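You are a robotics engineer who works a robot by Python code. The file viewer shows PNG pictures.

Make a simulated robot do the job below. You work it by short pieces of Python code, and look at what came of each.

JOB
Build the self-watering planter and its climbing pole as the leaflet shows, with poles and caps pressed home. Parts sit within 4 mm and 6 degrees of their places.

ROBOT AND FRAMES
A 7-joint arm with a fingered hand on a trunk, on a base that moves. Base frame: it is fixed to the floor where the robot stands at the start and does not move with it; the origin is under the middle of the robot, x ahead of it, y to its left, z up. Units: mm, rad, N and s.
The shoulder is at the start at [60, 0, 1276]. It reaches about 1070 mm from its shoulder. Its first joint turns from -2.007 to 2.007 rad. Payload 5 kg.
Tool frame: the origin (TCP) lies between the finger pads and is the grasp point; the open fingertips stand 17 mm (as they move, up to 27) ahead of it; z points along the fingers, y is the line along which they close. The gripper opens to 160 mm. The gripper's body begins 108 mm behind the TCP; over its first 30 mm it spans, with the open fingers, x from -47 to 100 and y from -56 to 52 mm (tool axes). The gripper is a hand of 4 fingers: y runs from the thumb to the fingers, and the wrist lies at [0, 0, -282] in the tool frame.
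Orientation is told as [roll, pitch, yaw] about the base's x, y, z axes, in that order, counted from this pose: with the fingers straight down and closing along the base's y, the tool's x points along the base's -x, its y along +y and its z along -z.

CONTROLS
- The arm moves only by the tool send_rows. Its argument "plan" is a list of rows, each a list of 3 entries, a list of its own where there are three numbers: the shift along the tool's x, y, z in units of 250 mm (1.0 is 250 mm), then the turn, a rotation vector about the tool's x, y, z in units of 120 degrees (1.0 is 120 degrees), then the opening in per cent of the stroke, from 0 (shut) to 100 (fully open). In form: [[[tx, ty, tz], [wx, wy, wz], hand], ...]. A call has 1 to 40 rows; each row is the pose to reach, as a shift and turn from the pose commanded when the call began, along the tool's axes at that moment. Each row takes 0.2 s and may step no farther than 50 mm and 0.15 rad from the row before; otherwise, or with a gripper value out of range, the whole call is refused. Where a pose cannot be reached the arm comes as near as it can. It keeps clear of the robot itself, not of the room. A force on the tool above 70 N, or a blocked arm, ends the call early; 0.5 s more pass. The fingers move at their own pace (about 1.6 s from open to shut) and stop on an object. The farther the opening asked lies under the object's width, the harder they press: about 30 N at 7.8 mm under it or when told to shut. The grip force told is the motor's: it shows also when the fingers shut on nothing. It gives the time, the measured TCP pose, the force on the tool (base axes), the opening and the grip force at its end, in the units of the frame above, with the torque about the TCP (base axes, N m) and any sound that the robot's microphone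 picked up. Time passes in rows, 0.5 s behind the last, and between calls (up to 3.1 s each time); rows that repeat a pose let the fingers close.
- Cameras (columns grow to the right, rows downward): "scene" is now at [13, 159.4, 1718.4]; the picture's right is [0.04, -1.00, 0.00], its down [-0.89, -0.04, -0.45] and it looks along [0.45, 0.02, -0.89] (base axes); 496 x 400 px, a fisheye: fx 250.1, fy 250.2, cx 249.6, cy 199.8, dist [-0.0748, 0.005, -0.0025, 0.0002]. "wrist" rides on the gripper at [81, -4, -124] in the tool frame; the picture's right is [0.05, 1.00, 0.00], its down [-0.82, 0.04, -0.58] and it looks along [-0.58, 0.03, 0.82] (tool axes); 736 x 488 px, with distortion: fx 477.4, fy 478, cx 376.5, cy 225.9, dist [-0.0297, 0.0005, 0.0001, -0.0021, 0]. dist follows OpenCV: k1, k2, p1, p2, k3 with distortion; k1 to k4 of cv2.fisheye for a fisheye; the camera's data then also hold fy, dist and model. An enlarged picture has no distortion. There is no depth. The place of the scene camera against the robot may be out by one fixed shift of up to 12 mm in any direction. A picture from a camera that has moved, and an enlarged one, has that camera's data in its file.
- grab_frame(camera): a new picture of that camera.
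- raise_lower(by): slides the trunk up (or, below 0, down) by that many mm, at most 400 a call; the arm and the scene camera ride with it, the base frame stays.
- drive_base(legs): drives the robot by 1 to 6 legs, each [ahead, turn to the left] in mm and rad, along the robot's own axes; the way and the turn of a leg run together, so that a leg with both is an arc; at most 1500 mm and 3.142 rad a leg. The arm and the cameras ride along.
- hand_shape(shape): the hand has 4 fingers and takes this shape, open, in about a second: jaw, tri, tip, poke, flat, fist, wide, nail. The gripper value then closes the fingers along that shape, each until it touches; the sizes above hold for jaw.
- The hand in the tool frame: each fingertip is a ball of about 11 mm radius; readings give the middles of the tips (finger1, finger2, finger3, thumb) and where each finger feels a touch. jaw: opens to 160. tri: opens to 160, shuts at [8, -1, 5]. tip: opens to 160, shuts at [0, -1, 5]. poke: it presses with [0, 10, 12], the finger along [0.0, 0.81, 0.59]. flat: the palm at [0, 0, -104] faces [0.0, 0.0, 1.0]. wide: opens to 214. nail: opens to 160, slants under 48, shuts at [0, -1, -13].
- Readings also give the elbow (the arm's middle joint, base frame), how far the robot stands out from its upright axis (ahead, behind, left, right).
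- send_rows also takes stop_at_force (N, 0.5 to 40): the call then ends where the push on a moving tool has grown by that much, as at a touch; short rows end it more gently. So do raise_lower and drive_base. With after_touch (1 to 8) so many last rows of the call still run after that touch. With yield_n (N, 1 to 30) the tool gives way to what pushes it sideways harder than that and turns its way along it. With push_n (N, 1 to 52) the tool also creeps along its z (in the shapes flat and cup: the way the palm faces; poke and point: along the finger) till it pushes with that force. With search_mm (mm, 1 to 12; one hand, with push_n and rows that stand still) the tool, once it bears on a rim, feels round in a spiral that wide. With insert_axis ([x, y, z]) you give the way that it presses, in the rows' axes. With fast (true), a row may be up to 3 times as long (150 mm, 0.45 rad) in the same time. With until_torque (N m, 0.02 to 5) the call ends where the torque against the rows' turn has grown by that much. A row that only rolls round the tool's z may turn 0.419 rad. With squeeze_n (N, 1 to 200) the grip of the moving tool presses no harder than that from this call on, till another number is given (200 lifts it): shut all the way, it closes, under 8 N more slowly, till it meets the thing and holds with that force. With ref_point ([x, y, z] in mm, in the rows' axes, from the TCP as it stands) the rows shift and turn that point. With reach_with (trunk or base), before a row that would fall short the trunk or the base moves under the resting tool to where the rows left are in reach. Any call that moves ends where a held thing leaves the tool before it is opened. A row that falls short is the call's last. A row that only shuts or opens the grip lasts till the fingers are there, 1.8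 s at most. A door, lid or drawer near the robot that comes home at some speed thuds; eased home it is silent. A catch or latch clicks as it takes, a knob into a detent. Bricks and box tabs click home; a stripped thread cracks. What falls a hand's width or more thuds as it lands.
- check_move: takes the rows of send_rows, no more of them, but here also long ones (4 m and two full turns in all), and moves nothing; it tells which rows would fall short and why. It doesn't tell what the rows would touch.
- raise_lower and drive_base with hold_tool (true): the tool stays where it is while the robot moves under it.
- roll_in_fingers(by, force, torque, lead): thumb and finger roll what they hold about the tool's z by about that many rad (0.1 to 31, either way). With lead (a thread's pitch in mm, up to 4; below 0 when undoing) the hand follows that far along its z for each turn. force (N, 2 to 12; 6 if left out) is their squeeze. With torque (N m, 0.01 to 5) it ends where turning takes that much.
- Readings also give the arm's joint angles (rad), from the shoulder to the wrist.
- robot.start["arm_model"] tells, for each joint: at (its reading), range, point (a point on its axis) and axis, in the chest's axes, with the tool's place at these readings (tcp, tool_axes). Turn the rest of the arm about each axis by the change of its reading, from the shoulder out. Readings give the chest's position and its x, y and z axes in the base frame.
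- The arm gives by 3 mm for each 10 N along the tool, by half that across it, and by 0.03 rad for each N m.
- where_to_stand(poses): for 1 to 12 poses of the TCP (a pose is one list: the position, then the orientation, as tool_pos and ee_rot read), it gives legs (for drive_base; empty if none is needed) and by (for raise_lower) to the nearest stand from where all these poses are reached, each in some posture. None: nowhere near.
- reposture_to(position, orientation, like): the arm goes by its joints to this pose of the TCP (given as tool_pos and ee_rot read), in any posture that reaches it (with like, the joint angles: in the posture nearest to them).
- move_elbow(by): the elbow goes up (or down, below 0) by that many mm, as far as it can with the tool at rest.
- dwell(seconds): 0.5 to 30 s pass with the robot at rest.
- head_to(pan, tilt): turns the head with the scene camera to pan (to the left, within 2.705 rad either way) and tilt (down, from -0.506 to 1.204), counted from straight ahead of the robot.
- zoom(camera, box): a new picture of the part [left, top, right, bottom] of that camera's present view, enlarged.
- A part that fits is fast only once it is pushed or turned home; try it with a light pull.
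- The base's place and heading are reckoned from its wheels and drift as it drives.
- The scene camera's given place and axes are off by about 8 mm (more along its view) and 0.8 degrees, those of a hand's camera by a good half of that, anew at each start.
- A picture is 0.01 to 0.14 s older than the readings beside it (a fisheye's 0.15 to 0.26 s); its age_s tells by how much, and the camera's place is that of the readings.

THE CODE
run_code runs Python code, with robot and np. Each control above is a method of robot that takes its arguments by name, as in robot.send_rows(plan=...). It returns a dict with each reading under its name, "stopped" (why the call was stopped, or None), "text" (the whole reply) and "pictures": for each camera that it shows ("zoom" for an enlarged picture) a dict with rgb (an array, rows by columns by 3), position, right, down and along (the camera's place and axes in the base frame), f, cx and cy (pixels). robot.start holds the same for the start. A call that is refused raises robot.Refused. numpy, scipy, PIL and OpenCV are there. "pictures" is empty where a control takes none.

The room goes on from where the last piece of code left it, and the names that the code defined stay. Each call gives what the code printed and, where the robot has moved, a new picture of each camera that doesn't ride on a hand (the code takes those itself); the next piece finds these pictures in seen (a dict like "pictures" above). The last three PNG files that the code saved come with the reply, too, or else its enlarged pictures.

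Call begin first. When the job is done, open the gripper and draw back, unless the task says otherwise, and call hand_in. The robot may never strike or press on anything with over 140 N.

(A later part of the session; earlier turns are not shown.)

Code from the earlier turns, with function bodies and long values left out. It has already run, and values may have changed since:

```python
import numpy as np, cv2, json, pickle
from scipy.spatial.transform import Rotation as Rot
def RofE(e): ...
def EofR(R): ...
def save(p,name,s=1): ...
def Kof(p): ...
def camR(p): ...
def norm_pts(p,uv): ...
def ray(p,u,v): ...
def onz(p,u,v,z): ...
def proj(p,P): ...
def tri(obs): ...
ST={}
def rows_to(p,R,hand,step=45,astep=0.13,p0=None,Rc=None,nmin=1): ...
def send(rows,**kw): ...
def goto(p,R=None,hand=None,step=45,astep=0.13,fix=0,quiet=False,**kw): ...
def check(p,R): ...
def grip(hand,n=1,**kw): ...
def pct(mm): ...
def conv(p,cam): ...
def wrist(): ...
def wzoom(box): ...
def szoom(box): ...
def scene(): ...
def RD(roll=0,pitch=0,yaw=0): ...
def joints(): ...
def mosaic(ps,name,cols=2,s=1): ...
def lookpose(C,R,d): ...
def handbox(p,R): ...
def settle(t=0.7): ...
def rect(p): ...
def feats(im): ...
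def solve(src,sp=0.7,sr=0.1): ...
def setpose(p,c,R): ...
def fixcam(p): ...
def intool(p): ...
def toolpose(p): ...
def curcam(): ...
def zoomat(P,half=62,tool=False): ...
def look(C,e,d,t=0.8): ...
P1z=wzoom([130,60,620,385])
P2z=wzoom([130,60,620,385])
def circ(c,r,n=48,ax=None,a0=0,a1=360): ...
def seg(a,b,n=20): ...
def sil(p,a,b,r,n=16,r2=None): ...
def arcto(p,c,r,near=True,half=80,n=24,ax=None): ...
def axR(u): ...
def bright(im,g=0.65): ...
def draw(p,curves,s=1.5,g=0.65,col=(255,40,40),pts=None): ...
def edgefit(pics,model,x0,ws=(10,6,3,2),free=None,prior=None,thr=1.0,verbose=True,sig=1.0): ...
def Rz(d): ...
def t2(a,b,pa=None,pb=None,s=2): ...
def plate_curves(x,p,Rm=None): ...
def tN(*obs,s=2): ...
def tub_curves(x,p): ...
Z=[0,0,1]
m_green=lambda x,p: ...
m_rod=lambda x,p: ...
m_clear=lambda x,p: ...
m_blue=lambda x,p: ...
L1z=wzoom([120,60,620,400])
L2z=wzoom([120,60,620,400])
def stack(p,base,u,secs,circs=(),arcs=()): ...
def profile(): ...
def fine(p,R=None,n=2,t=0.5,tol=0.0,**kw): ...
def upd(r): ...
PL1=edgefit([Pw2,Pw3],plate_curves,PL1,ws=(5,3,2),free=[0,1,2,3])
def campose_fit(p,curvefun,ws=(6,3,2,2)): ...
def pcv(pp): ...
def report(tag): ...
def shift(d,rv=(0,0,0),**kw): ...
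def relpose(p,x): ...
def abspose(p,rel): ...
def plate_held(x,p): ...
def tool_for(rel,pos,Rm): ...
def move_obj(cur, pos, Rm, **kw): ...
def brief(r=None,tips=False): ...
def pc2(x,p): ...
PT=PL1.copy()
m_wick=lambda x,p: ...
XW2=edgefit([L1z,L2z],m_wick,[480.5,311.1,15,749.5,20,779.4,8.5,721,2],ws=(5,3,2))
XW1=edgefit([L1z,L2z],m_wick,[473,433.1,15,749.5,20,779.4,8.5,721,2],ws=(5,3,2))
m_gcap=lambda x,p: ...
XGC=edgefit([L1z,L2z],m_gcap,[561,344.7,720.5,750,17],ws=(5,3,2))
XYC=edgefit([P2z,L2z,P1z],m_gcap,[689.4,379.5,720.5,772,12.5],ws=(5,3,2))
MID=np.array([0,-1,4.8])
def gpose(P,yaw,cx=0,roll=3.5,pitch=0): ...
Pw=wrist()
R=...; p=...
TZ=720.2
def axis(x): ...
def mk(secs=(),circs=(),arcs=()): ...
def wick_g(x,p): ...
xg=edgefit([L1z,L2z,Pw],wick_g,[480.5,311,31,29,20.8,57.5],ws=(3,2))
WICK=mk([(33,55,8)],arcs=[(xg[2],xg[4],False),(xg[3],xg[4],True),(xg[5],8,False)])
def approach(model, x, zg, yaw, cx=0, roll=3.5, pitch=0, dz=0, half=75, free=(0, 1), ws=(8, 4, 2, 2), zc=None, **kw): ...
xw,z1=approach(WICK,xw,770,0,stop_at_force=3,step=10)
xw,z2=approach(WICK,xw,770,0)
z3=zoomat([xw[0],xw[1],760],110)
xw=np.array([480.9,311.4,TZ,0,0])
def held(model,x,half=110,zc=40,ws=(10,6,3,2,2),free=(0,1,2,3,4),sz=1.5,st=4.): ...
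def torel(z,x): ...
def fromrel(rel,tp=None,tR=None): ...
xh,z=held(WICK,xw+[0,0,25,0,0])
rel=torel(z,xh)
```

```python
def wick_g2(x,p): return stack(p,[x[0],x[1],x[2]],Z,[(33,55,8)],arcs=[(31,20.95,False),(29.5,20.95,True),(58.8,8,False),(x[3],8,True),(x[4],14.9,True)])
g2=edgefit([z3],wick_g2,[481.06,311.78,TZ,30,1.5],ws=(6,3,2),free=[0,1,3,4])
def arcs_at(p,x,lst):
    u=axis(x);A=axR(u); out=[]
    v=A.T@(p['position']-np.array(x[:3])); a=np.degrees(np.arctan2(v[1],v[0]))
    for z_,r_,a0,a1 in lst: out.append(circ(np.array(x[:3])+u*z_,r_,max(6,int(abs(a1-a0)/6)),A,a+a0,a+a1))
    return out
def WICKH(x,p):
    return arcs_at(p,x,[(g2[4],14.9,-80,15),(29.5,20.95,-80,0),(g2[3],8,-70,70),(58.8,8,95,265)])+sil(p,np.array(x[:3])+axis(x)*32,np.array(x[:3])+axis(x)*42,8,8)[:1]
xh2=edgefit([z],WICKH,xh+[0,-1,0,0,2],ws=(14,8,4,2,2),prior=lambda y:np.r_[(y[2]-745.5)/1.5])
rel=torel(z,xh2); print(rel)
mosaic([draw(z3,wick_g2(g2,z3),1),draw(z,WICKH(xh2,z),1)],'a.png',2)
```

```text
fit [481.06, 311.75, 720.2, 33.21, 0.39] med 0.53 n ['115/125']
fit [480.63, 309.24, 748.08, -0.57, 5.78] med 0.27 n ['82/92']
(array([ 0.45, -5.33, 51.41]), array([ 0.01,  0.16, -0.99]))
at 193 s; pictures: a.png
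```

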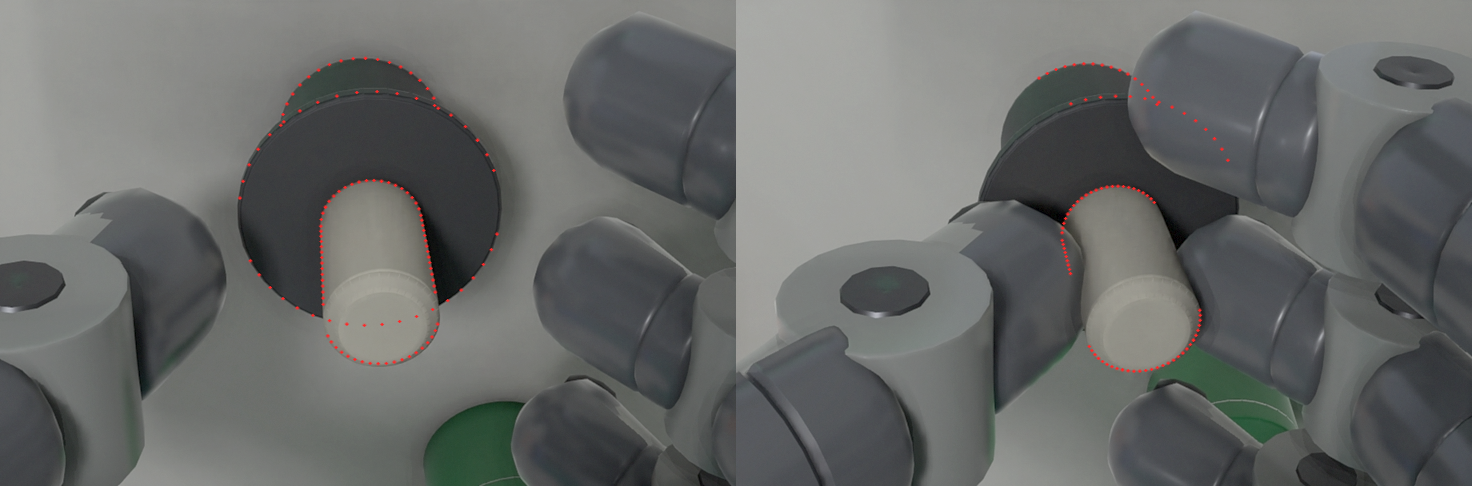

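```python
def WICKH(x,p):
    return arcs_at(p,x,[(g2[4],14.9,-15,80),(29.5,20.95,5,80),(g2[3],8,-70,70),(58.8,8,95,265),(31,20.95,-100,-88)])+sil(p,np.array(x[:3])+axis(x)*35,np.array(x[:3])+axis(x)*44,8,8)[1:]
xh2=edgefit([z],WICKH,xh2,ws=(8,4,2,2),prior=lambda y:np.r_[(y[2]-745.5)/1.0])
rel=torel(z,xh2); print(rel); im0=draw(z,WICKH(xh2,z),1)
def hold_pose(rel,P,yaw,u=(0,0,1)):
    # tool pose that puts the held part's base at P with its axis along u, at about this yaw
    R=RD(0,0,yaw); a=R@rel[1]; u=np.array(u,float)/np.linalg.norm(u); c=np.cross(a,u)
    R=Rot.from_rotvec(c/max(np.linalg.norm(c),1e-9)*np.arcsin(np.linalg.norm(c))).as_matrix()@R
    return np.array(P,float)-R@rel[0],R
def PP(a): return PT[:3]+Rz(PT[3])@np.array(a,float)
HL=PP([0,58.1,0]); HR=PP([0,-58.1,0])
shift([0,0,110],step=25)
p,R=hold_pose(rel,HL+[0,0,90],80); goto(p,R,step=30); 
p,R=hold_pose(rel,HL+[0,0,25],80); goto(p,R,step=15,stop_at_force=3); settle(); joints()
Pw=wrist(); xh=fromrel(rel,*toolpose(Pw))
save(draw(Pw,WICKH(xh,Pw)+plate_curves(PT,Pw)[4:],2),'b.png'); save(im0,'a.png')
```

```text
fit [480.71, 309.16, 747.94, -0.56, 5.9] med 0.27 n ['95/98']
(array([ 0.36, -5.42, 51.54]), array([ 0.01,  0.16, -0.99]))
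t=197.6 pos=[570.9, -35.4, 908.0] rpy=[9.1, 0.3, 80.2] F=[0.3, -0.1, -0.4] M=[0.01, -0.03, -0.02] w=11.1 ff=12.4 stop=None 
t=200.6 pos=[570.8, -35.1, 842.0] rpy=[9.5, 1.0, 79.9] F=[-0.1, -0.2, -0.3] M=[0.0, 0.0, 0.02] w=11.1 ff=11.9 stop=None 
q [0.667, 0.689, 0.775, 2.201, -0.929, 0.845, -2.559] elbow [ 422. -189. 1430.] chest [ 133.9  -44.8 1148.2]
at 201 s; pictures: scene, b.png, a.png
```

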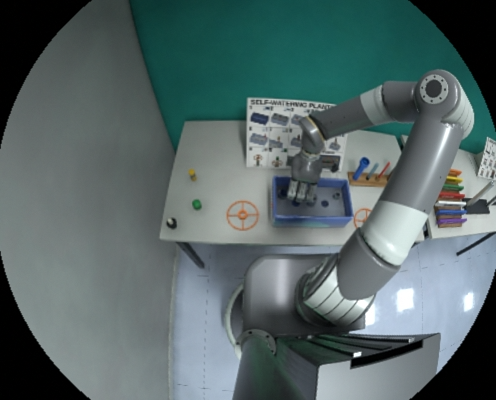

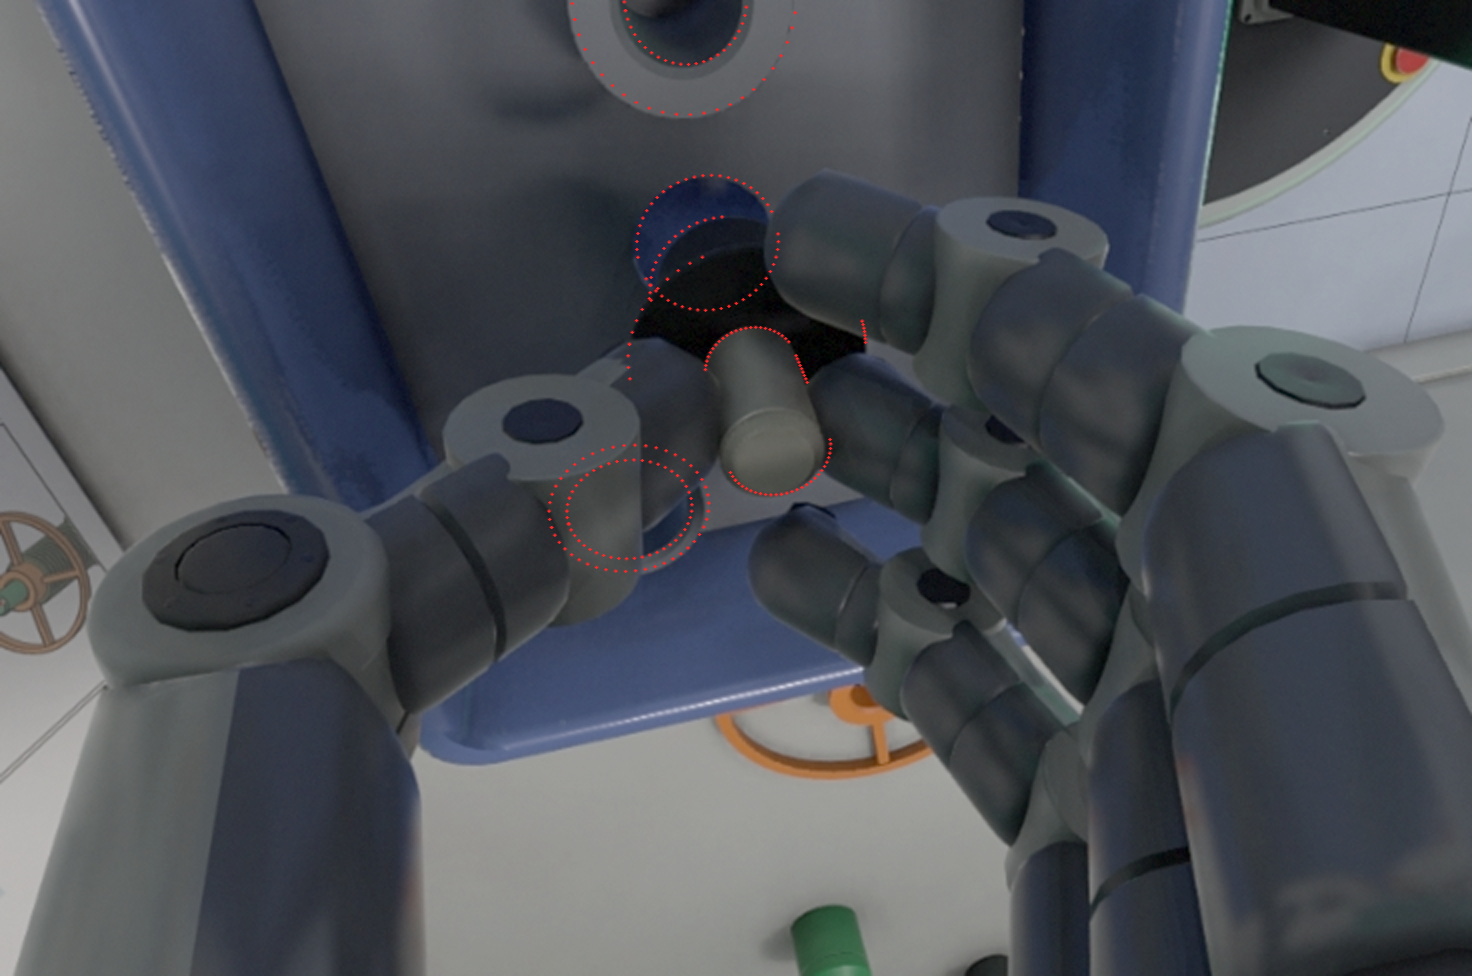

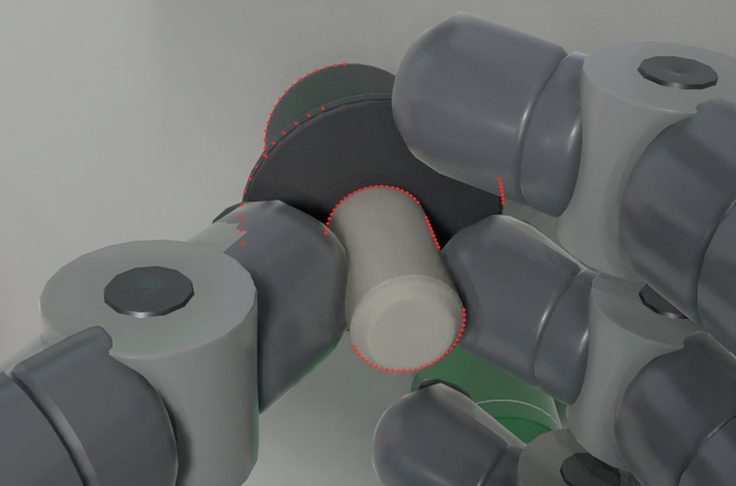

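```python
def move_held(xh,P,u=(0,0,1),dyaw=0,**kw):
    a=axis(xh); u=np.array(u,float)/np.linalg.norm(u); c=np.cross(a,u)
    D=Rz(dyaw)@Rot.from_rotvec(c).as_matrix()
    tp,tR=kw.pop('tp',None),None
    tp=ST['p'] if tp is None else tp
    # displacement of the TCP, from the estimate of where it truly is
    newp=np.array(P,float)+D@(tp-np.array(xh[:3]))
    return goto(ST['p']+newp-tp,D@ST['R'],quiet=True,**kw)
def hole_model(r): return lambda x,p: arcs_at(p,np.r_[x[:3],0,0],[(0,r,-50,95)])
def sight(hmodel,H,omodel,rel,half=110,zc=25,sz=0.5,st=1.5,wsh=(10,5,3,2)):
    z=zoomat(np.array(H)+[0,0,zc],half); tp,tR=toolpose(z)
    h=edgefit([z],hmodel,H,ws=wsh,free=[0,1],thr=0.7)
    x0=fromrel(rel,tp,tR)
    x=edgefit([z],omodel,x0,ws=(6,3,2,2),thr=0.7,prior=lambda y:np.r_[(y[2]-x0[2])/sz*3,(y[3:5]-x0[3:5])/st])
    print('  part - hole',(x[:3]-h[:3]).round(2),'tilt',x[3:5].round(1))
    return z,h,x,tp
xh=fromrel(rel,*toolpose(Pw)); move_held(xh,HL+[0,0,10],dyaw=-13,tp=toolpose(Pw)[0],step=8,stop_at_force=3); settle(); brief()
z,h,xh,tp=sight(hole_model(15.8),HL,WICKH,rel)
save(draw(z,WICKH(xh,z)+hole_model(15.8)(h,z),1.6,g=0.5),'a.png')
Sa=szoom([275,165,335,225]); save(bright(Sa['rgb']),'b.png',2)
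```

```text
t=203.1 pos=[571.0, -35.0, 827.1] rpy=[9.3, 1.0, 67.1] F=[-0.1, 0.2, -0.3] M=[0.01, 0.02, -0.02] w=11.1 ff=11.5 stop=None 
fit [567.29, -34.65, 765.2] med 0.31 n ['25/25']
fit [566.35, -34.51, 775.61, 2.02, -1.37] med 0.24 n ['93/98']
  part - hole [-0.93  0.14 10.41] tilt [ 2.  -1.4]
at 203 s; pictures: scene, a.png, b.png
```

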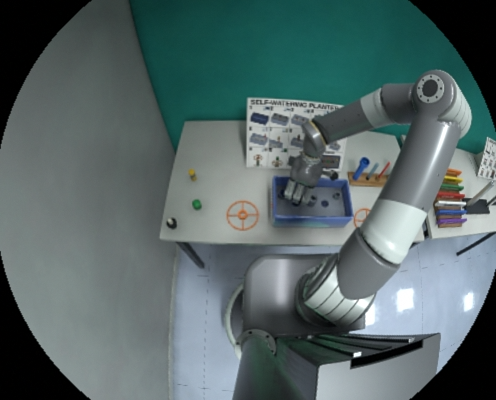

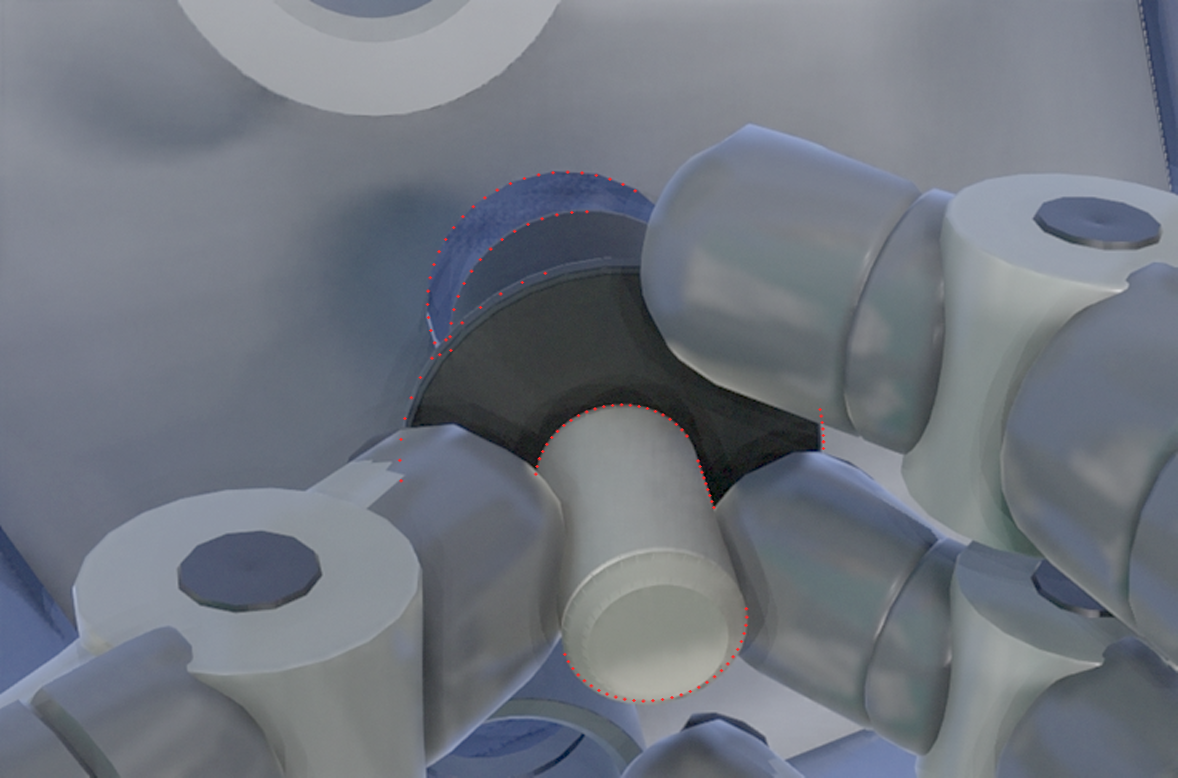

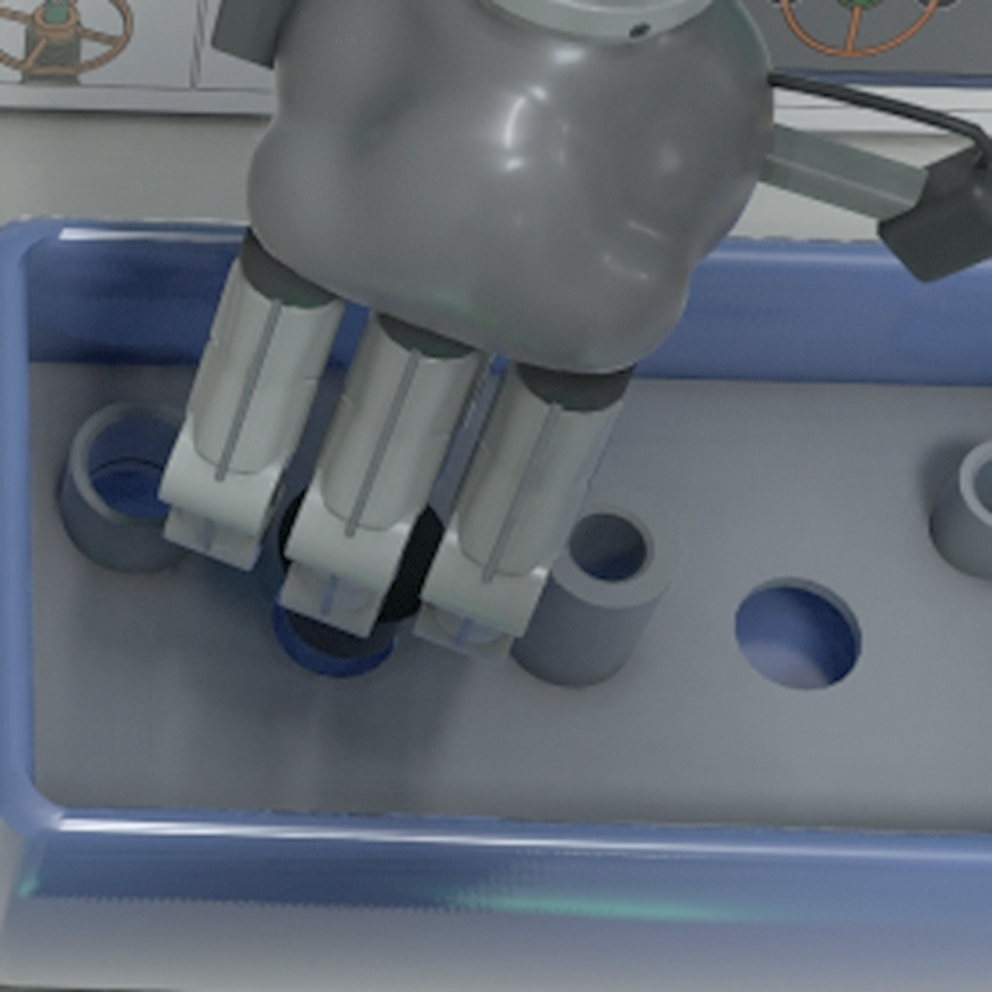

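```python
rel=torel(z,xh)
move_held(xh,h[:3]+[0,-0.3,5],tp=tp); settle(0.5)
z,h,xh,tp=sight(hole_model(15.8),HL,WICKH,rel); rel=torel(z,xh)
r=move_held(xh,h[:3]+[0,-0.3,-12],tp=tp,step=3,stop_at_force=2.5); settle(0.5); brief()
z=zoomat(HL+[0,0,15],110); xh=fromrel(rel,*toolpose(z)); print(xh)
save(draw(z,WICKH(xh,z)+hole_model(15.8)(h,z),1.6,g=0.5),'a.png')
```

```text
fit [567.79, -33.7, 765.2] med 0.44 n ['25/25']
fit [567.36, -34.91, 773.09, 0.12, -0.66] med 0.22 n ['86/98']
  part - hole [-0.42 -1.21  7.89] tilt [ 0.1 -0.7]
t=206.4 pos=[569.9, -32.8, 803.5] rpy=[6.9, 1.9, 67.2] F=[-0.2, -0.2, -0.0] M=[0.02, 0.0, 0.0] w=11.1 ff=11.6 stop=None 
[567.46 -34.65 753.79   0.14  -0.11]
at 206 s; pictures: scene, a.png
```

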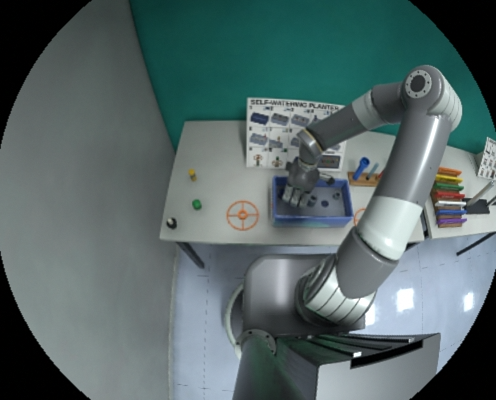

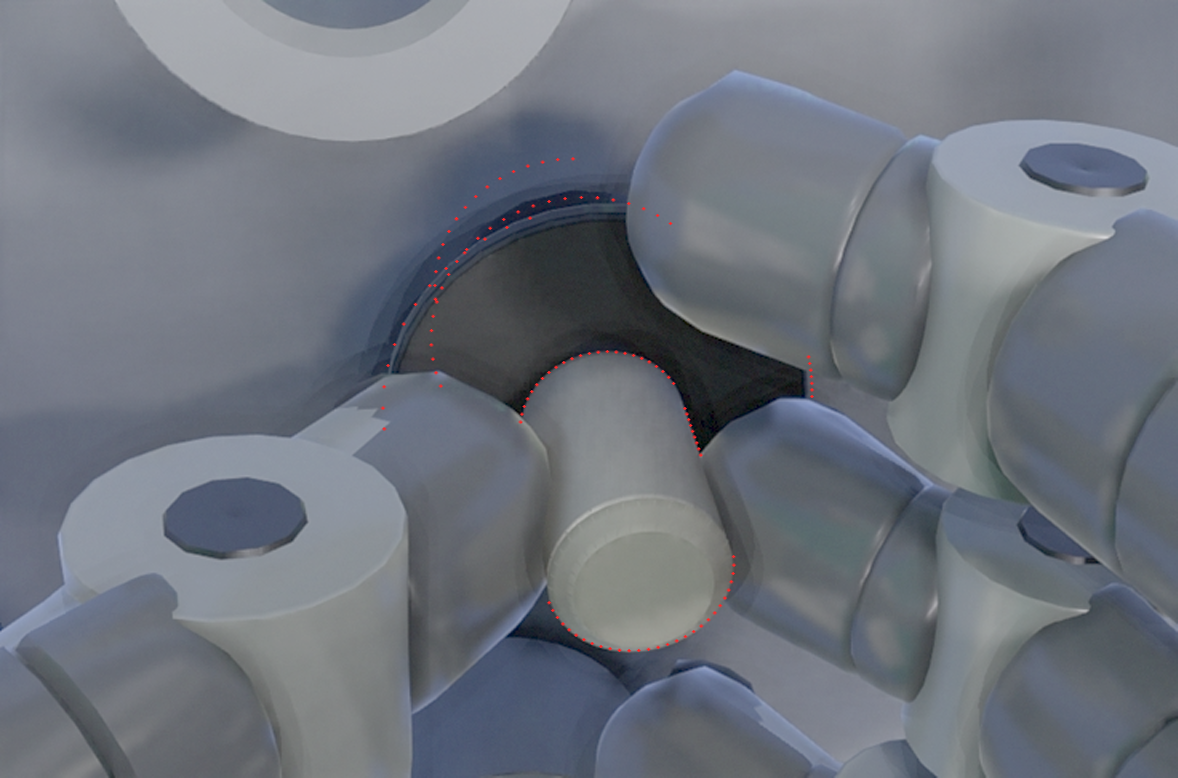

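```python
r=shift([0,0,-22],step=3,stop_at_force=3); settle(0.5); brief(tips=True)
z=zoomat(HL+[0,0,15],130); xh=fromrel(rel,*toolpose(z)); print(xh)
save(draw(z,WICKH(xh,z),1.6,g=0.5),'a.png')
```

```text
t=208.2 pos=[571.0, -33.2, 788.6] rpy=[6.9, 1.9, 67.0] F=[-0.5, 0.2, 2.2] M=[-0.01, -0.03, 0.0] w=11.2 ff=12.2 stop=stopped in row 6: the force on the tool changed by as much as was asked; the commanded pose now lies on the row's line, as far along as the tool got 
t=208.7 pos=[570.9, -33.2, 788.7] rpy=[6.9, 1.9, 67.2] F=[0.7, 0.0, 1.8] M=[0.0, 0.0, -0.01] w=11.2 ff=11.6 stop=None tips=[[30.1, 10.5, 5.2], [0.4, 18.1, 5.8], [-29.6, 11.0, 4.1], [0.0, -15.8, 2.6]] {'touch': [None, [0.0, 10.3, 5.1], None, [0.0, -5.9, 4.1]]}
[568.35 -34.68 739.68   0.16  -0.15]
at 209 s; pictures: scene, a.png
```

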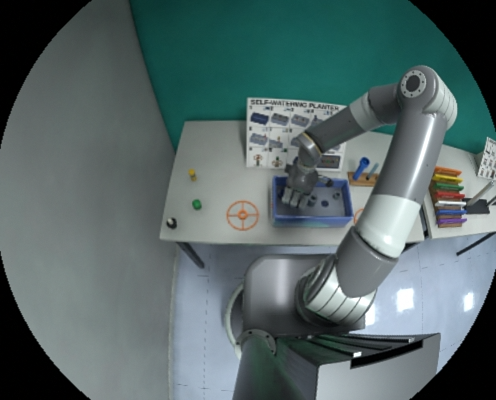

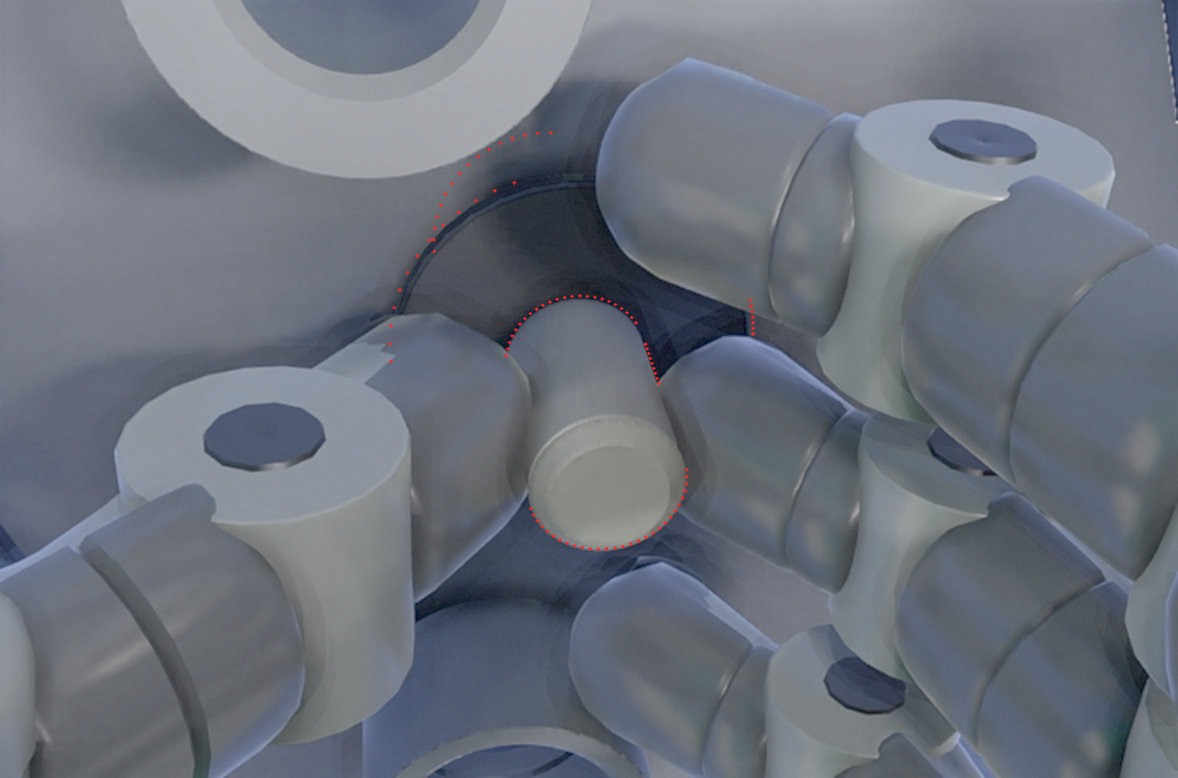

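```python
shift([0,0,0.6]); grip(pct(25),n=2); shift([0,0,25],step=10,stop_at_force=4); brief(); shift([0,0,60],step=20,hand=pct(45)); settle(0.5)
z=zoomat(HL+[0,0,10],110); e=edgefit([z],WICK,np.r_[HL[:2],735,0,0],ws=(8,4,2),free=[0,1]); im0=draw(z,WICK(e,z),1,g=0.5)
goto([540,60,930],RD(3,0,30),quiet=True)
xw=np.array([473.0,432.8,TZ,0,0])
p,R=gpose([xw[0],xw[1],770],0,roll=7); goto(p+[0,0,140],R,quiet=True); goto(p+[0,0,60],R,step=30); settle(); joints()
z1=zoomat([xw[0],xw[1],760],110); 
mosaic([im0,draw(z1,WICK(xw,z1),1)],'a.png',2)
```

```text
t=210.7 pos=[571.5, -32.7, 790.3] rpy=[6.9, 1.9, 67.2] F=[-0.1, 0.1, -0.2] M=[-0.02, 0.02, 0.01] w=24.7 ff=0.1 stop=None tips=[[30.4, 21.8, 6.1], [0.2, 23.0, 5.6], [-30.1, 22.0, 5.7], [0.4, -25.5, 4.1]] 
t=212.1 pos=[569.8, -31.8, 814.4] rpy=[6.9, 1.9, 67.2] F=[0.2, -0.3, 0.8] M=[-0.0, -0.01, -0.01] w=24.3 ff=0.1 stop=None 
fit [568.3, -33.08, 735.0, 0.0, 0.0] med 0.52 n ['73/87']
t=218.7 pos=[476.2, 433.7, 834.3] rpy=[7.3, -0.2, -0.0] F=[-0.2, 0.1, 0.3] M=[0.02, -0.05, -0.04] w=43.9 ff=0.0 stop=None 
q [-0.604, 0.756, 0.497, 1.88, -0.702, 0.607, -0.293] elbow [ 423.  139. 1405.] chest [ 133.9  -44.6 1148.2]
at 219 s; pictures: scene, a.png
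```

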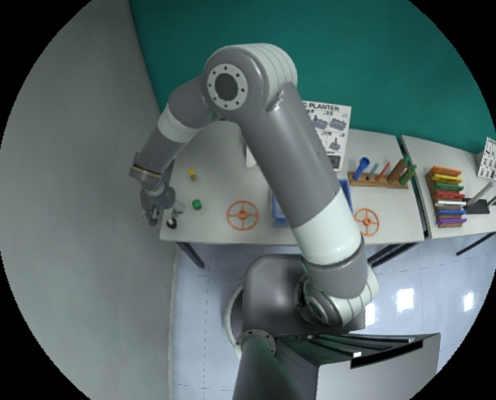

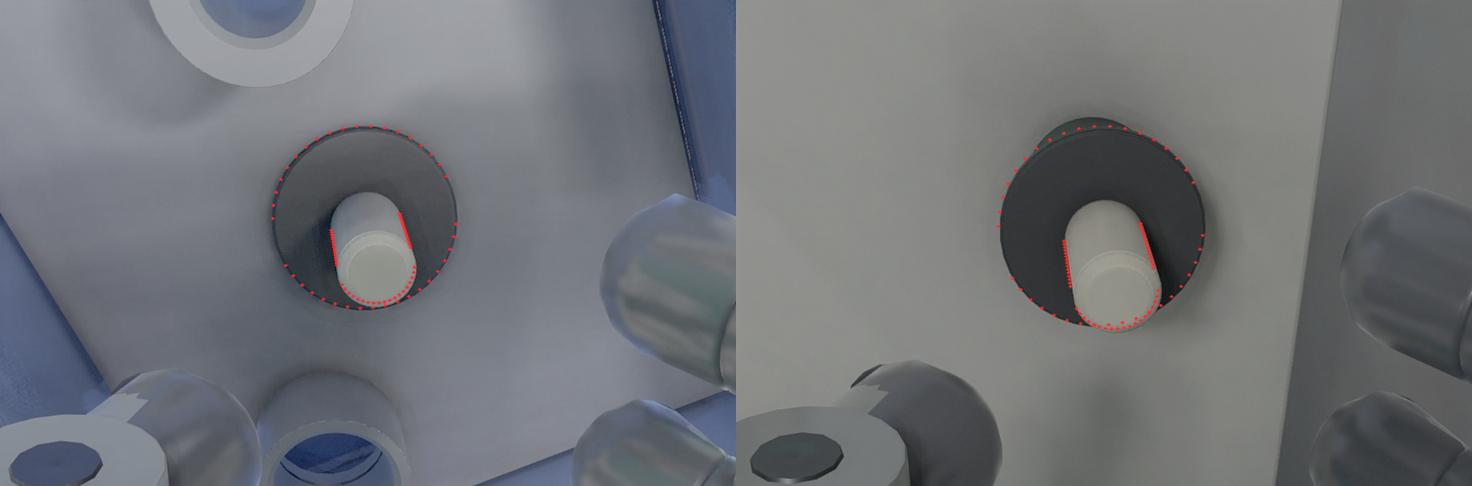

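```python
xw,z1=approach(WICK,xw,770,0,roll=7,stop_at_force=3,step=10)
xw,z2=approach(WICK,xw,770,0,roll=7)
z3=zoomat([xw[0],xw[1],760],110); xw=edgefit([z3],WICK,xw,ws=(8,4,2),free=[0,1]); print(toolpose(z3)[0]+toolpose(z3)[1]@MID)
rel0=torel(z3,xw)
grip(pct(24)); grip(pct(8),n=3,squeeze_n=12); settle(0.5); brief(tips=True)
shift([0,0,25],step=8); settle(0.7); brief(tips=True)
def held(model,rel,half=110,zc=40,ws=(10,6,3,2,2),sz=0.05,st=5.,thr=0.7):
    z=zoomat(fromrel(rel)[:3]+axis(fromrel(rel))*zc,half); x0=fromrel(rel,*toolpose(z))
    x=edgefit([z],model,x0,ws=ws,thr=thr,prior=lambda y:np.r_[(y[2]-x0[2])/sz,(y[3:5]-x0[3:5])/st])
    return x,z
_res_fix=True
xh,z=held(WICKH,rel0); rel=torel(z,xh); print(rel0,rel)
save(draw(z,WICKH(xh,z),1.6),'a.png')
```

```text
fit [473.56, 433.24, 720.2, 0.0, 0.0] med 0.58 n ['86/87']
 tool err [ -2.7  -0.  -59.4] part in tool [ 2.9 -8.6 63.7]
t=222.8 pos=[472.7, 433.0, 776.0] rpy=[7.0, 0.1, -0.1] F=[-0.1, 0.2, 0.1] M=[0.02, -0.04, -0.01] w=43.9 ff=0.0 stop=None 
fit [473.88, 433.35, 720.2, 0.0, 0.0] med 0.8 n ['71/87']
 tool err [ 1.5  0.6 -0.7] part in tool [-1.5 -0.5  5.6]
t=223.7 pos=[474.1, 435.0, 773.9] rpy=[7.0, 0.1, -0.1] F=[-0.2, -0.5, -0.2] M=[0.01, 0.01, -0.03] w=43.9 ff=0.1 stop=None 
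fit [473.51, 433.34, 720.2, 0.0, 0.0] med 0.65 n ['78/87']
[474.05 433.97 769.13]
t=225.1 pos=[474.1, 435.1, 773.9] rpy=[7.0, 0.1, -0.1] F=[0.1, 0.2, 0.0] M=[0.04, -0.0, -0.01] w=22.8 ff=0.0 stop=None tips=[[30.2, 21.5, 6.2], [0.5, 22.0, 6.9], [-31.0, 21.4, 6.0], [-0.3, -23.1, 4.4]] 
t=226.8 pos=[474.1, 435.0, 773.9] rpy=[7.0, 0.1, -0.1] F=[-0.1, 0.0, 0.1] M=[0.04, -0.03, 0.02] w=10.3 ff=11.2 stop=None tips=[[29.3, 10.0, 5.0], [-0.1, 17.3, 7.1], [-29.6, 10.5, 5.1], [-0.2, -16.1, 3.0]] {'touch': [None, [2.7, 10.2, 4.4], None, [2.2, -5.7, 5.3]]}
t=227.3 pos=[474.1, 435.1, 774.0] rpy=[7.0, 0.1, -0.1] F=[-0.1, 0.5, 0.2] M=[-0.03, -0.04, -0.02] w=10.2 ff=8.1 stop=None tips=[[29.3, 10.0, 5.0], [-0.1, 17.3, 7.1], [-29.6, 10.5, 5.1], [-0.2, -16.1, 3.0]] {'touch': [None, [1.9, 9.6, 6.3], None, [2.3, -7.6, 6.1]]}
t=229.3 pos=[473.9, 434.0, 799.4] rpy=[7.0, 0.1, -0.1] F=[0.1, 0.2, -0.1] M=[0.03, 0.01, 0.03] w=8.7 ff=2.7 stop=None tips=[[30.5, 12.0, 5.1], [0.2, 16.0, 7.2], [-30.7, 12.2, 5.1], [-0.9, -17.7, 4.3]] {'touch': [None, [1.6, 9.0, 6.9], None, [2.1, -7.0, 4.7]]}
fit [473.45, 433.17, 744.69, -0.8, 3.22] med 0.52 n ['68/98']
(array([ 0.43, -7.6 , 53.28]), array([ 0.  ,  0.12, -0.99])) (array([ 0.05, -8.15, 53.21]), array([ 0.02,  0.18, -0.98]))
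at 229 s; pictures: scene, a.png
```

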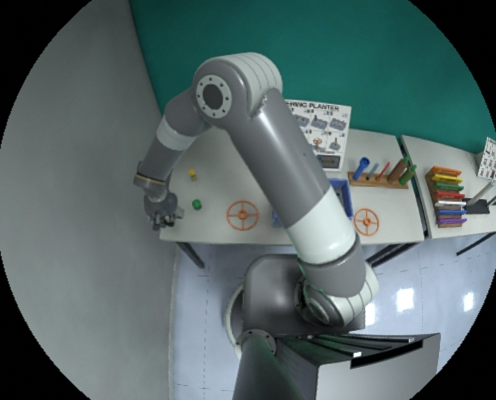

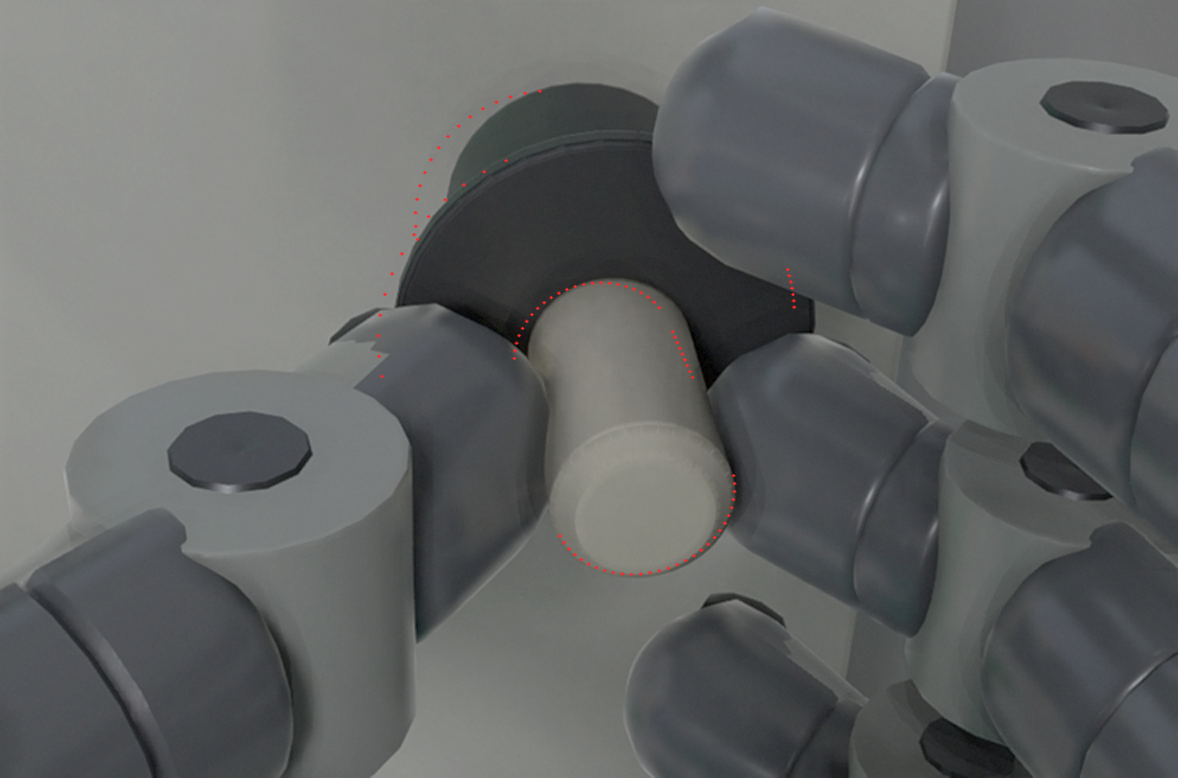

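```python
grip(pct(4),n=3,squeeze_n=9); settle(1); brief(tips=True)
relg=(np.array([1.5,-5.0,53.3]),np.array([0,0.14,-0.99]))
xh,z=held(WICKH,relg,ws=(14,10,6,3,2,2)); rel=torel(z,xh); print(rel)
save(draw(z,WICKH(xh,z),1.6),'a.png')
```

```text
t=230.1 pos=[473.9, 434.0, 799.4] rpy=[7.0, 0.1, -0.1] F=[-0.3, -0.0, -0.1] M=[0.02, -0.05, 0.01] w=8.4 ff=8.9 stop=None tips=[[29.5, 9.8, 5.0], [0.1, 17.3, 7.1], [-30.4, 10.1, 4.8], [0.4, -16.9, 4.9]] {'touch': [None, [2.0, 9.4, 6.3], None, [2.4, -5.9, 4.7]]}
t=231.1 pos=[473.8, 434.0, 799.4] rpy=[7.0, 0.1, -0.1] F=[0.0, -0.2, -0.0] M=[0.01, 0.03, -0.03] w=8.4 ff=8.9 stop=None tips=[[29.5, 9.8, 5.0], [0.1, 17.3, 7.1], [-30.4, 10.1, 4.8], [0.8, -16.7, 4.3]] {'touch': [None, [2.6, 10.3, 6.0], None, [2.2, -5.4, 4.6]]}
fit [472.49, 436.04, 744.95, -0.08, 1.54] med 0.36 n ['92/98']
(array([ 0.96, -5.28, 53.26]), array([ 0.  ,  0.15, -0.99]))
at 231 s; pictures: scene, a.png
```

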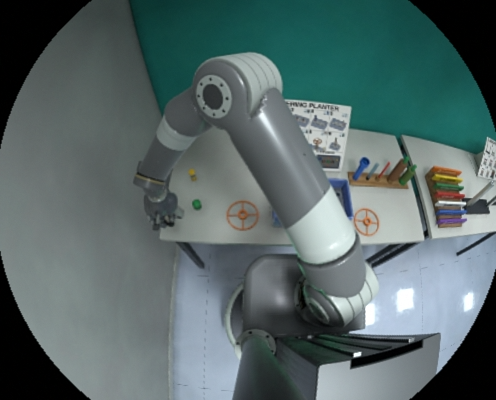

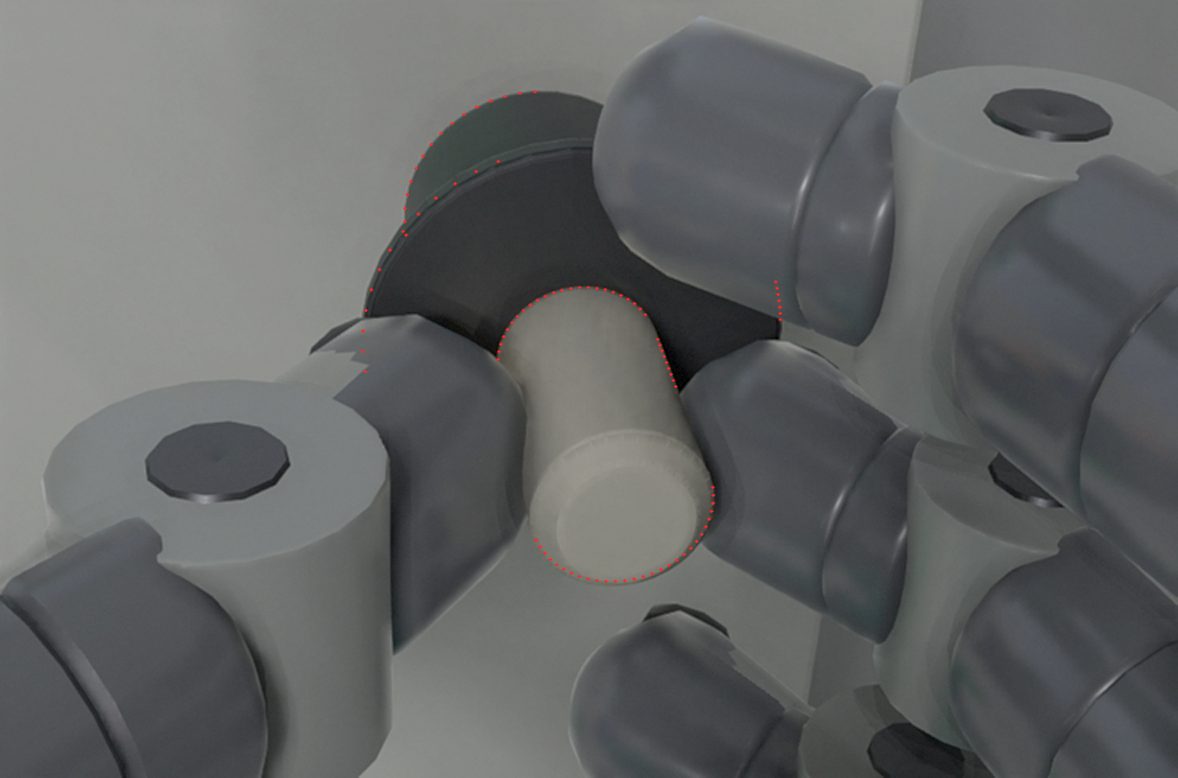

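```python
shift([0,0,115],step=25)
p,R=hold_pose(rel,HR+[0,0,95],108); print(check(p,R)[:300]); goto(p,R,step=30); joints()
p,R=hold_pose(rel,HR+[0,0,12],108); goto(p,R,step=15,stop_at_force=3); settle(); joints()
def sight(hmodel,H,omodel,rel,half=110,zc=25,sz=0.05,st=1.5,wsh=(10,5,3,2),wso=(6,3,2,2)):
    z=zoomat(np.array(H)+[0,0,zc],half); tp,tR=toolpose(z)
    h=edgefit([z],hmodel,H,ws=wsh,free=[0,1],thr=0.7)
    x0=fromrel(rel,tp,tR)
    x=edgefit([z],omodel,x0,ws=wso,thr=0.7,prior=lambda y:np.r_[(y[2]-x0[2])/sz,(y[3:5]-x0[3:5])/st])
    print('  part - hole',(x[:3]-h[:3]).round(2),'tilt',x[3:5].round(1))
    return z,h,x,tp
z,h,xh,tp=sight(hole_model(15.8),HR,WICKH,rel)
save(draw(z,WICKH(xh,z)+hole_model(15.8)(h,z),1.6,g=0.5),'a.png')
```

```text
would fall short: row 7 (row 7: joint 7 at its end (1 is at the shoulder); short by 30.0 mm and 0.087 rad; another posture of the arm reaches the last pose; with reach_with the robot looks for a place from which the rows are in reach)
fingertips at the last pose, as now bent (base frame): [[598.0, 8
t=237.4 pos=[565.8, -119.9, 915.3] rpy=[8.4, 0.5, 102.8] F=[0.3, 0.6, -0.6] M=[-0.01, -0.02, 0.01] w=8.1 ff=8.6 stop=None {'out of reach, approached as far as the arm can': 'row 20 (row 20: joint 7 at its end (1 is at the shoulder); short by 28.0 mm and 0.087 rad)'}
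q [1.264, 1.031, 1.422, 2.215, -1.559, 1.515, -3.007] elbow [ 333. -350. 1340.] chest [ 133.9  -44.4 1147.8]
t=238.6 pos=[568.6, -124.5, 893.9] rpy=[8.5, 0.5, 103.9] F=[0.1, -0.3, 0.0] M=[0.01, 0.01, 0.03] w=8.1 ff=9.2 stop=None {'out of reach, approached as far as the arm can': 'row 2 (row 2: joint 7 at its end (1 is at the shoulder); short by 8.0 mm and 0.017 rad)'}
q [1.241, 1.021, 1.351, 2.211, -1.557, 1.447, -3.009] elbow [ 339. -346. 1344.] chest [ 133.   -43.5 1146.1]
fit [567.8, -149.59, 765.2] med 0.29 n ['25/25']
fit [564.95, -127.84, 840.49, 0.87, 0.25] med 0.35 n ['67/98']
  part - hole [-2.85 21.75 75.29] tilt [0.9 0.3]
at 239 s; pictures: scene, a.png
```

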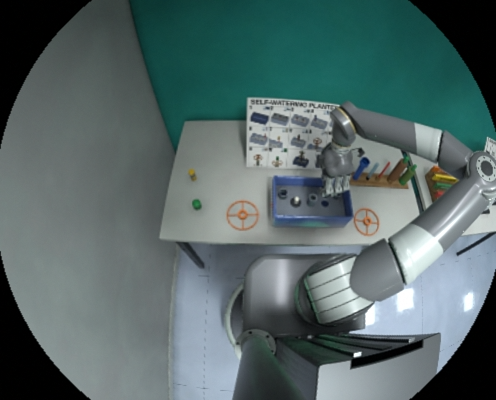

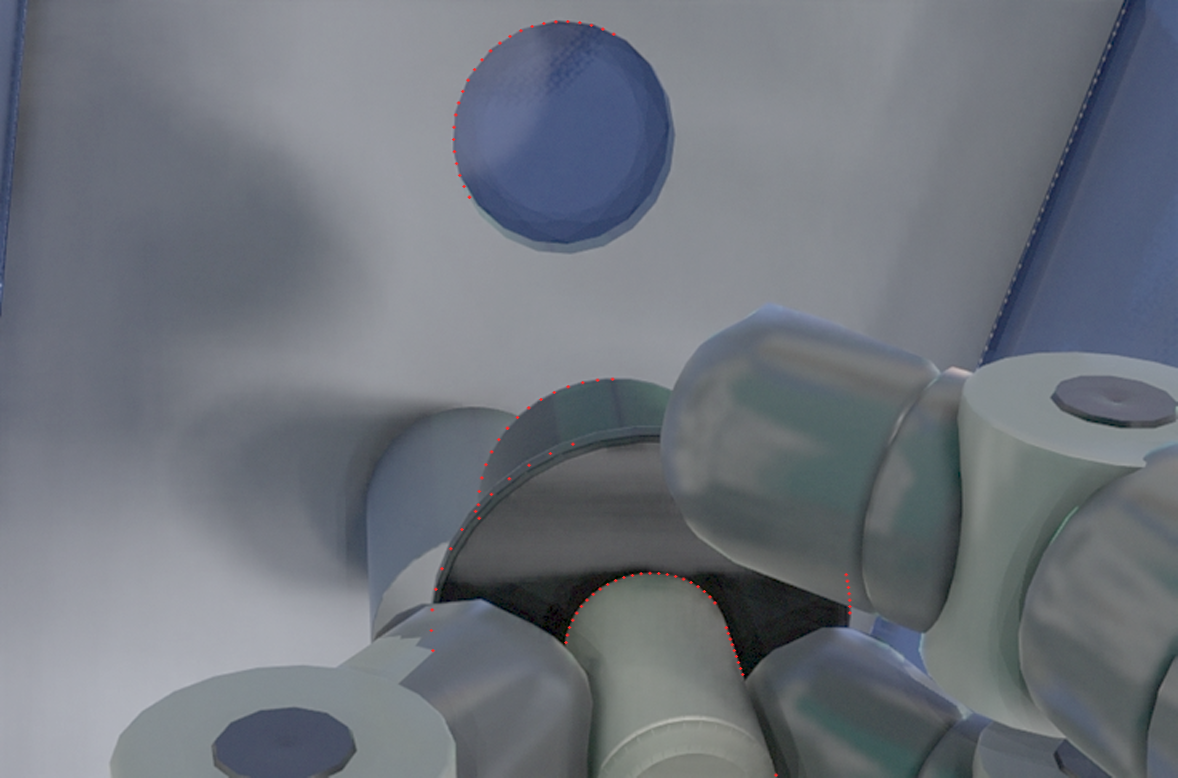

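```python
def handpts(w,wfree=None,shape='jaw'):
    wfree=w if wfree is None else wfree; out=[]
    def chain(x,pts):
        for (a,ra),(b,rb) in zip(pts[:-1],pts[1:]):
            for t in np.linspace(0,1,6): out.append([x,a[0]*(1-t)+b[0]*t,a[1]*(1-t)+b[1]*t,ra*(1-t)+rb*t])
    for x in (30,0,-30):
        yf=(w if x==0 else wfree)/2+10
        if shape=='tip' and x!=0: chain(x,[((124,-13),12),((103,-30),12),((76,-64),13),((35,-112),13)])
        else: chain(x,[((yf,6),11),((yf+16,-11),13),((36+0.8*yf,-51),14.5),((35,-112),13)])
    yt=w/2+12; chain(0,[((-yt,4),11),((-yt-11,-18),14),((-50-0.48*yt,-53),16),((-38,-112),15)])
    for x in(-25,0,25):
        for y in(-30,0,30): out.append([x,y,-130,26])
    out.append([85,-4,-128,20]); out.append([65,-4,-135,14])
    return np.array(out)
OB={}
def cyl(name,c,r,z0,z1): OB[name]=('c',np.array(c[:2],float),r,z0,z1)
def box(name,lo,hi): OB[name]=('b',np.array(lo,float),np.array(hi,float))
def clear(p,R,w,wfree=None,skip=(),shape='jaw'):
    H=handpts(w,wfree,shape); P=p+H[:,:3]@R.T; res={}
    for k,o in OB.items():
        if k in skip: continue
        if o[0]=='c':
            dr=np.maximum(np.linalg.norm(P[:,:2]-o[1],axis=1)-o[2],0); dz=np.maximum(np.maximum(o[3]-P[:,2],P[:,2]-o[4]),0); d=np.hypot(dr,dz)
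        else: d=np.linalg.norm(np.maximum(np.maximum(o[1]-P,P-o[2]),0),axis=1)
        res[k]=float((d-H[:,3]).min())
    k=sorted(res,key=res.get)[:2]; return [(a,round(res[a],1)) for a in k]
SC_=PP([0,0,44]); SR=PP([30.14,-108.55,24.2]); SL=PP([29.7,108.3,24.3])
cyl('sockC',SC_,17,765,809); cyl('sockR',SR,13.5,765,789.5); cyl('sockL',SL,18.3,765,789.5)
cx_,cy_=567.8,-92.9
box('wallF',[cx_-85,cy_-151,720],[cx_-76,cy_+151,818]); box('wallB',[cx_+76,cy_-151,720],[cx_+85,cy_+151,818])
box('wallR',[cx_-85,cy_-151,720],[cx_+85,cy_-141,818]); box('wallL',[cx_-85,cy_+141,720],[cx_+85,cy_+151,818])
cyl('wickL',HL,8,765,795)
cyl('blue',[718.2,-322.1],21,730,861); cyl('clear',[718.5,-387.3],9,730,848); cyl('rod',[718.5,-442.4],5,730,866); cyl('brown',[718.7,-517.5],22,730,883); cyl('brownS',[718.7,-517.5],9,730,918); cyl('green',[718.9,-598],22,730,835); cyl('greenS',[718.9,-598],9,730,870)
for yw in range(-180,101,15):
    p,R=hold_pose(rel,np.r_[HR[:2],735],yw); print(yw,clear(p,R,12,0),clear(p,R,24))
```

```text
-180 [('sockC', -14.3), ('sockR', 7.8)] [('sockC', -14.4), ('sockR', -0.2)]
-165 [('sockC', -9.7), ('sockR', 12.2)] [('sockC', -12.6), ('sockR', 6.7)]
-150 [('sockC', -0.8), ('sockR', 10.2)] [('sockC', -1.1), ('sockR', 6.3)]
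-135 [('sockC', 10.7), ('sockR', 10.9)] [('sockR', 7.2), ('sockC', 11.0)]
-120 [('wallF', 5.6), ('sockR', 8.6)] [('sockR', 0.6), ('wallF', 3.5)]
-105 [('wallF', 1.2), ('sockR', 2.9)] [('sockR', -4.5), ('wallF', -0.6)]
-90 [('sockR', -0.2), ('wallF', 0.1)] [('sockR', -4.4), ('wallF', -2.0)]
-75 [('sockC', -2.0), ('sockR', 0.4)] [('wallF', -0.3), ('sockC', -0.2)]
-60 [('sockC', -7.4), ('sockR', 4.0)] [('sockC', -7.9), ('wallF', 4.5)]
-45 [('sockC', -8.2), ('sockR', 9.6)] [('sockC', -13.0), ('wallB', 13.9)]
-30 [('sockC', -3.4), ('wallR', 11.0)] [('sockC', -13.0), ('wallR', 8.7)]
-15 [('sockC', 1.5), ('wallR', 5.7)] [('sockC', -4.2), ('wallR', 3.4)]
0 [('sockC', -1.0), ('wallR', 4.2)] [('sockC', -5.8), ('wallR', 1.9)]
15 [('sockC', 0.2), ('sockR', 4.3)] [('sockC', -4.1), ('sockR', -0.1)]
30 [('sockC', -3.1), ('sockR', 2.7)] [('sockC', -12.6), ('sockR', -2.4)]
45 [('sockC', -9.3), ('sockR', 4.8)] [('sockC', -13.0), ('sockR', 0.3)]
60 [('sockC', -9.5), ('wallB', 4.9)] [('sockC', -10.6), ('wallB', 2.8)]
75 [('sockC', -4.5), ('wallB', 0.6)] [('sockC', -2.7), ('wallB', -1.3)]
90 [('wallB', -0.3), ('sockC', 0.1)] [('wallB', -2.8), ('sockC', 5.4)]
at 239 s; pictures: none, as the robot has not moved
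```

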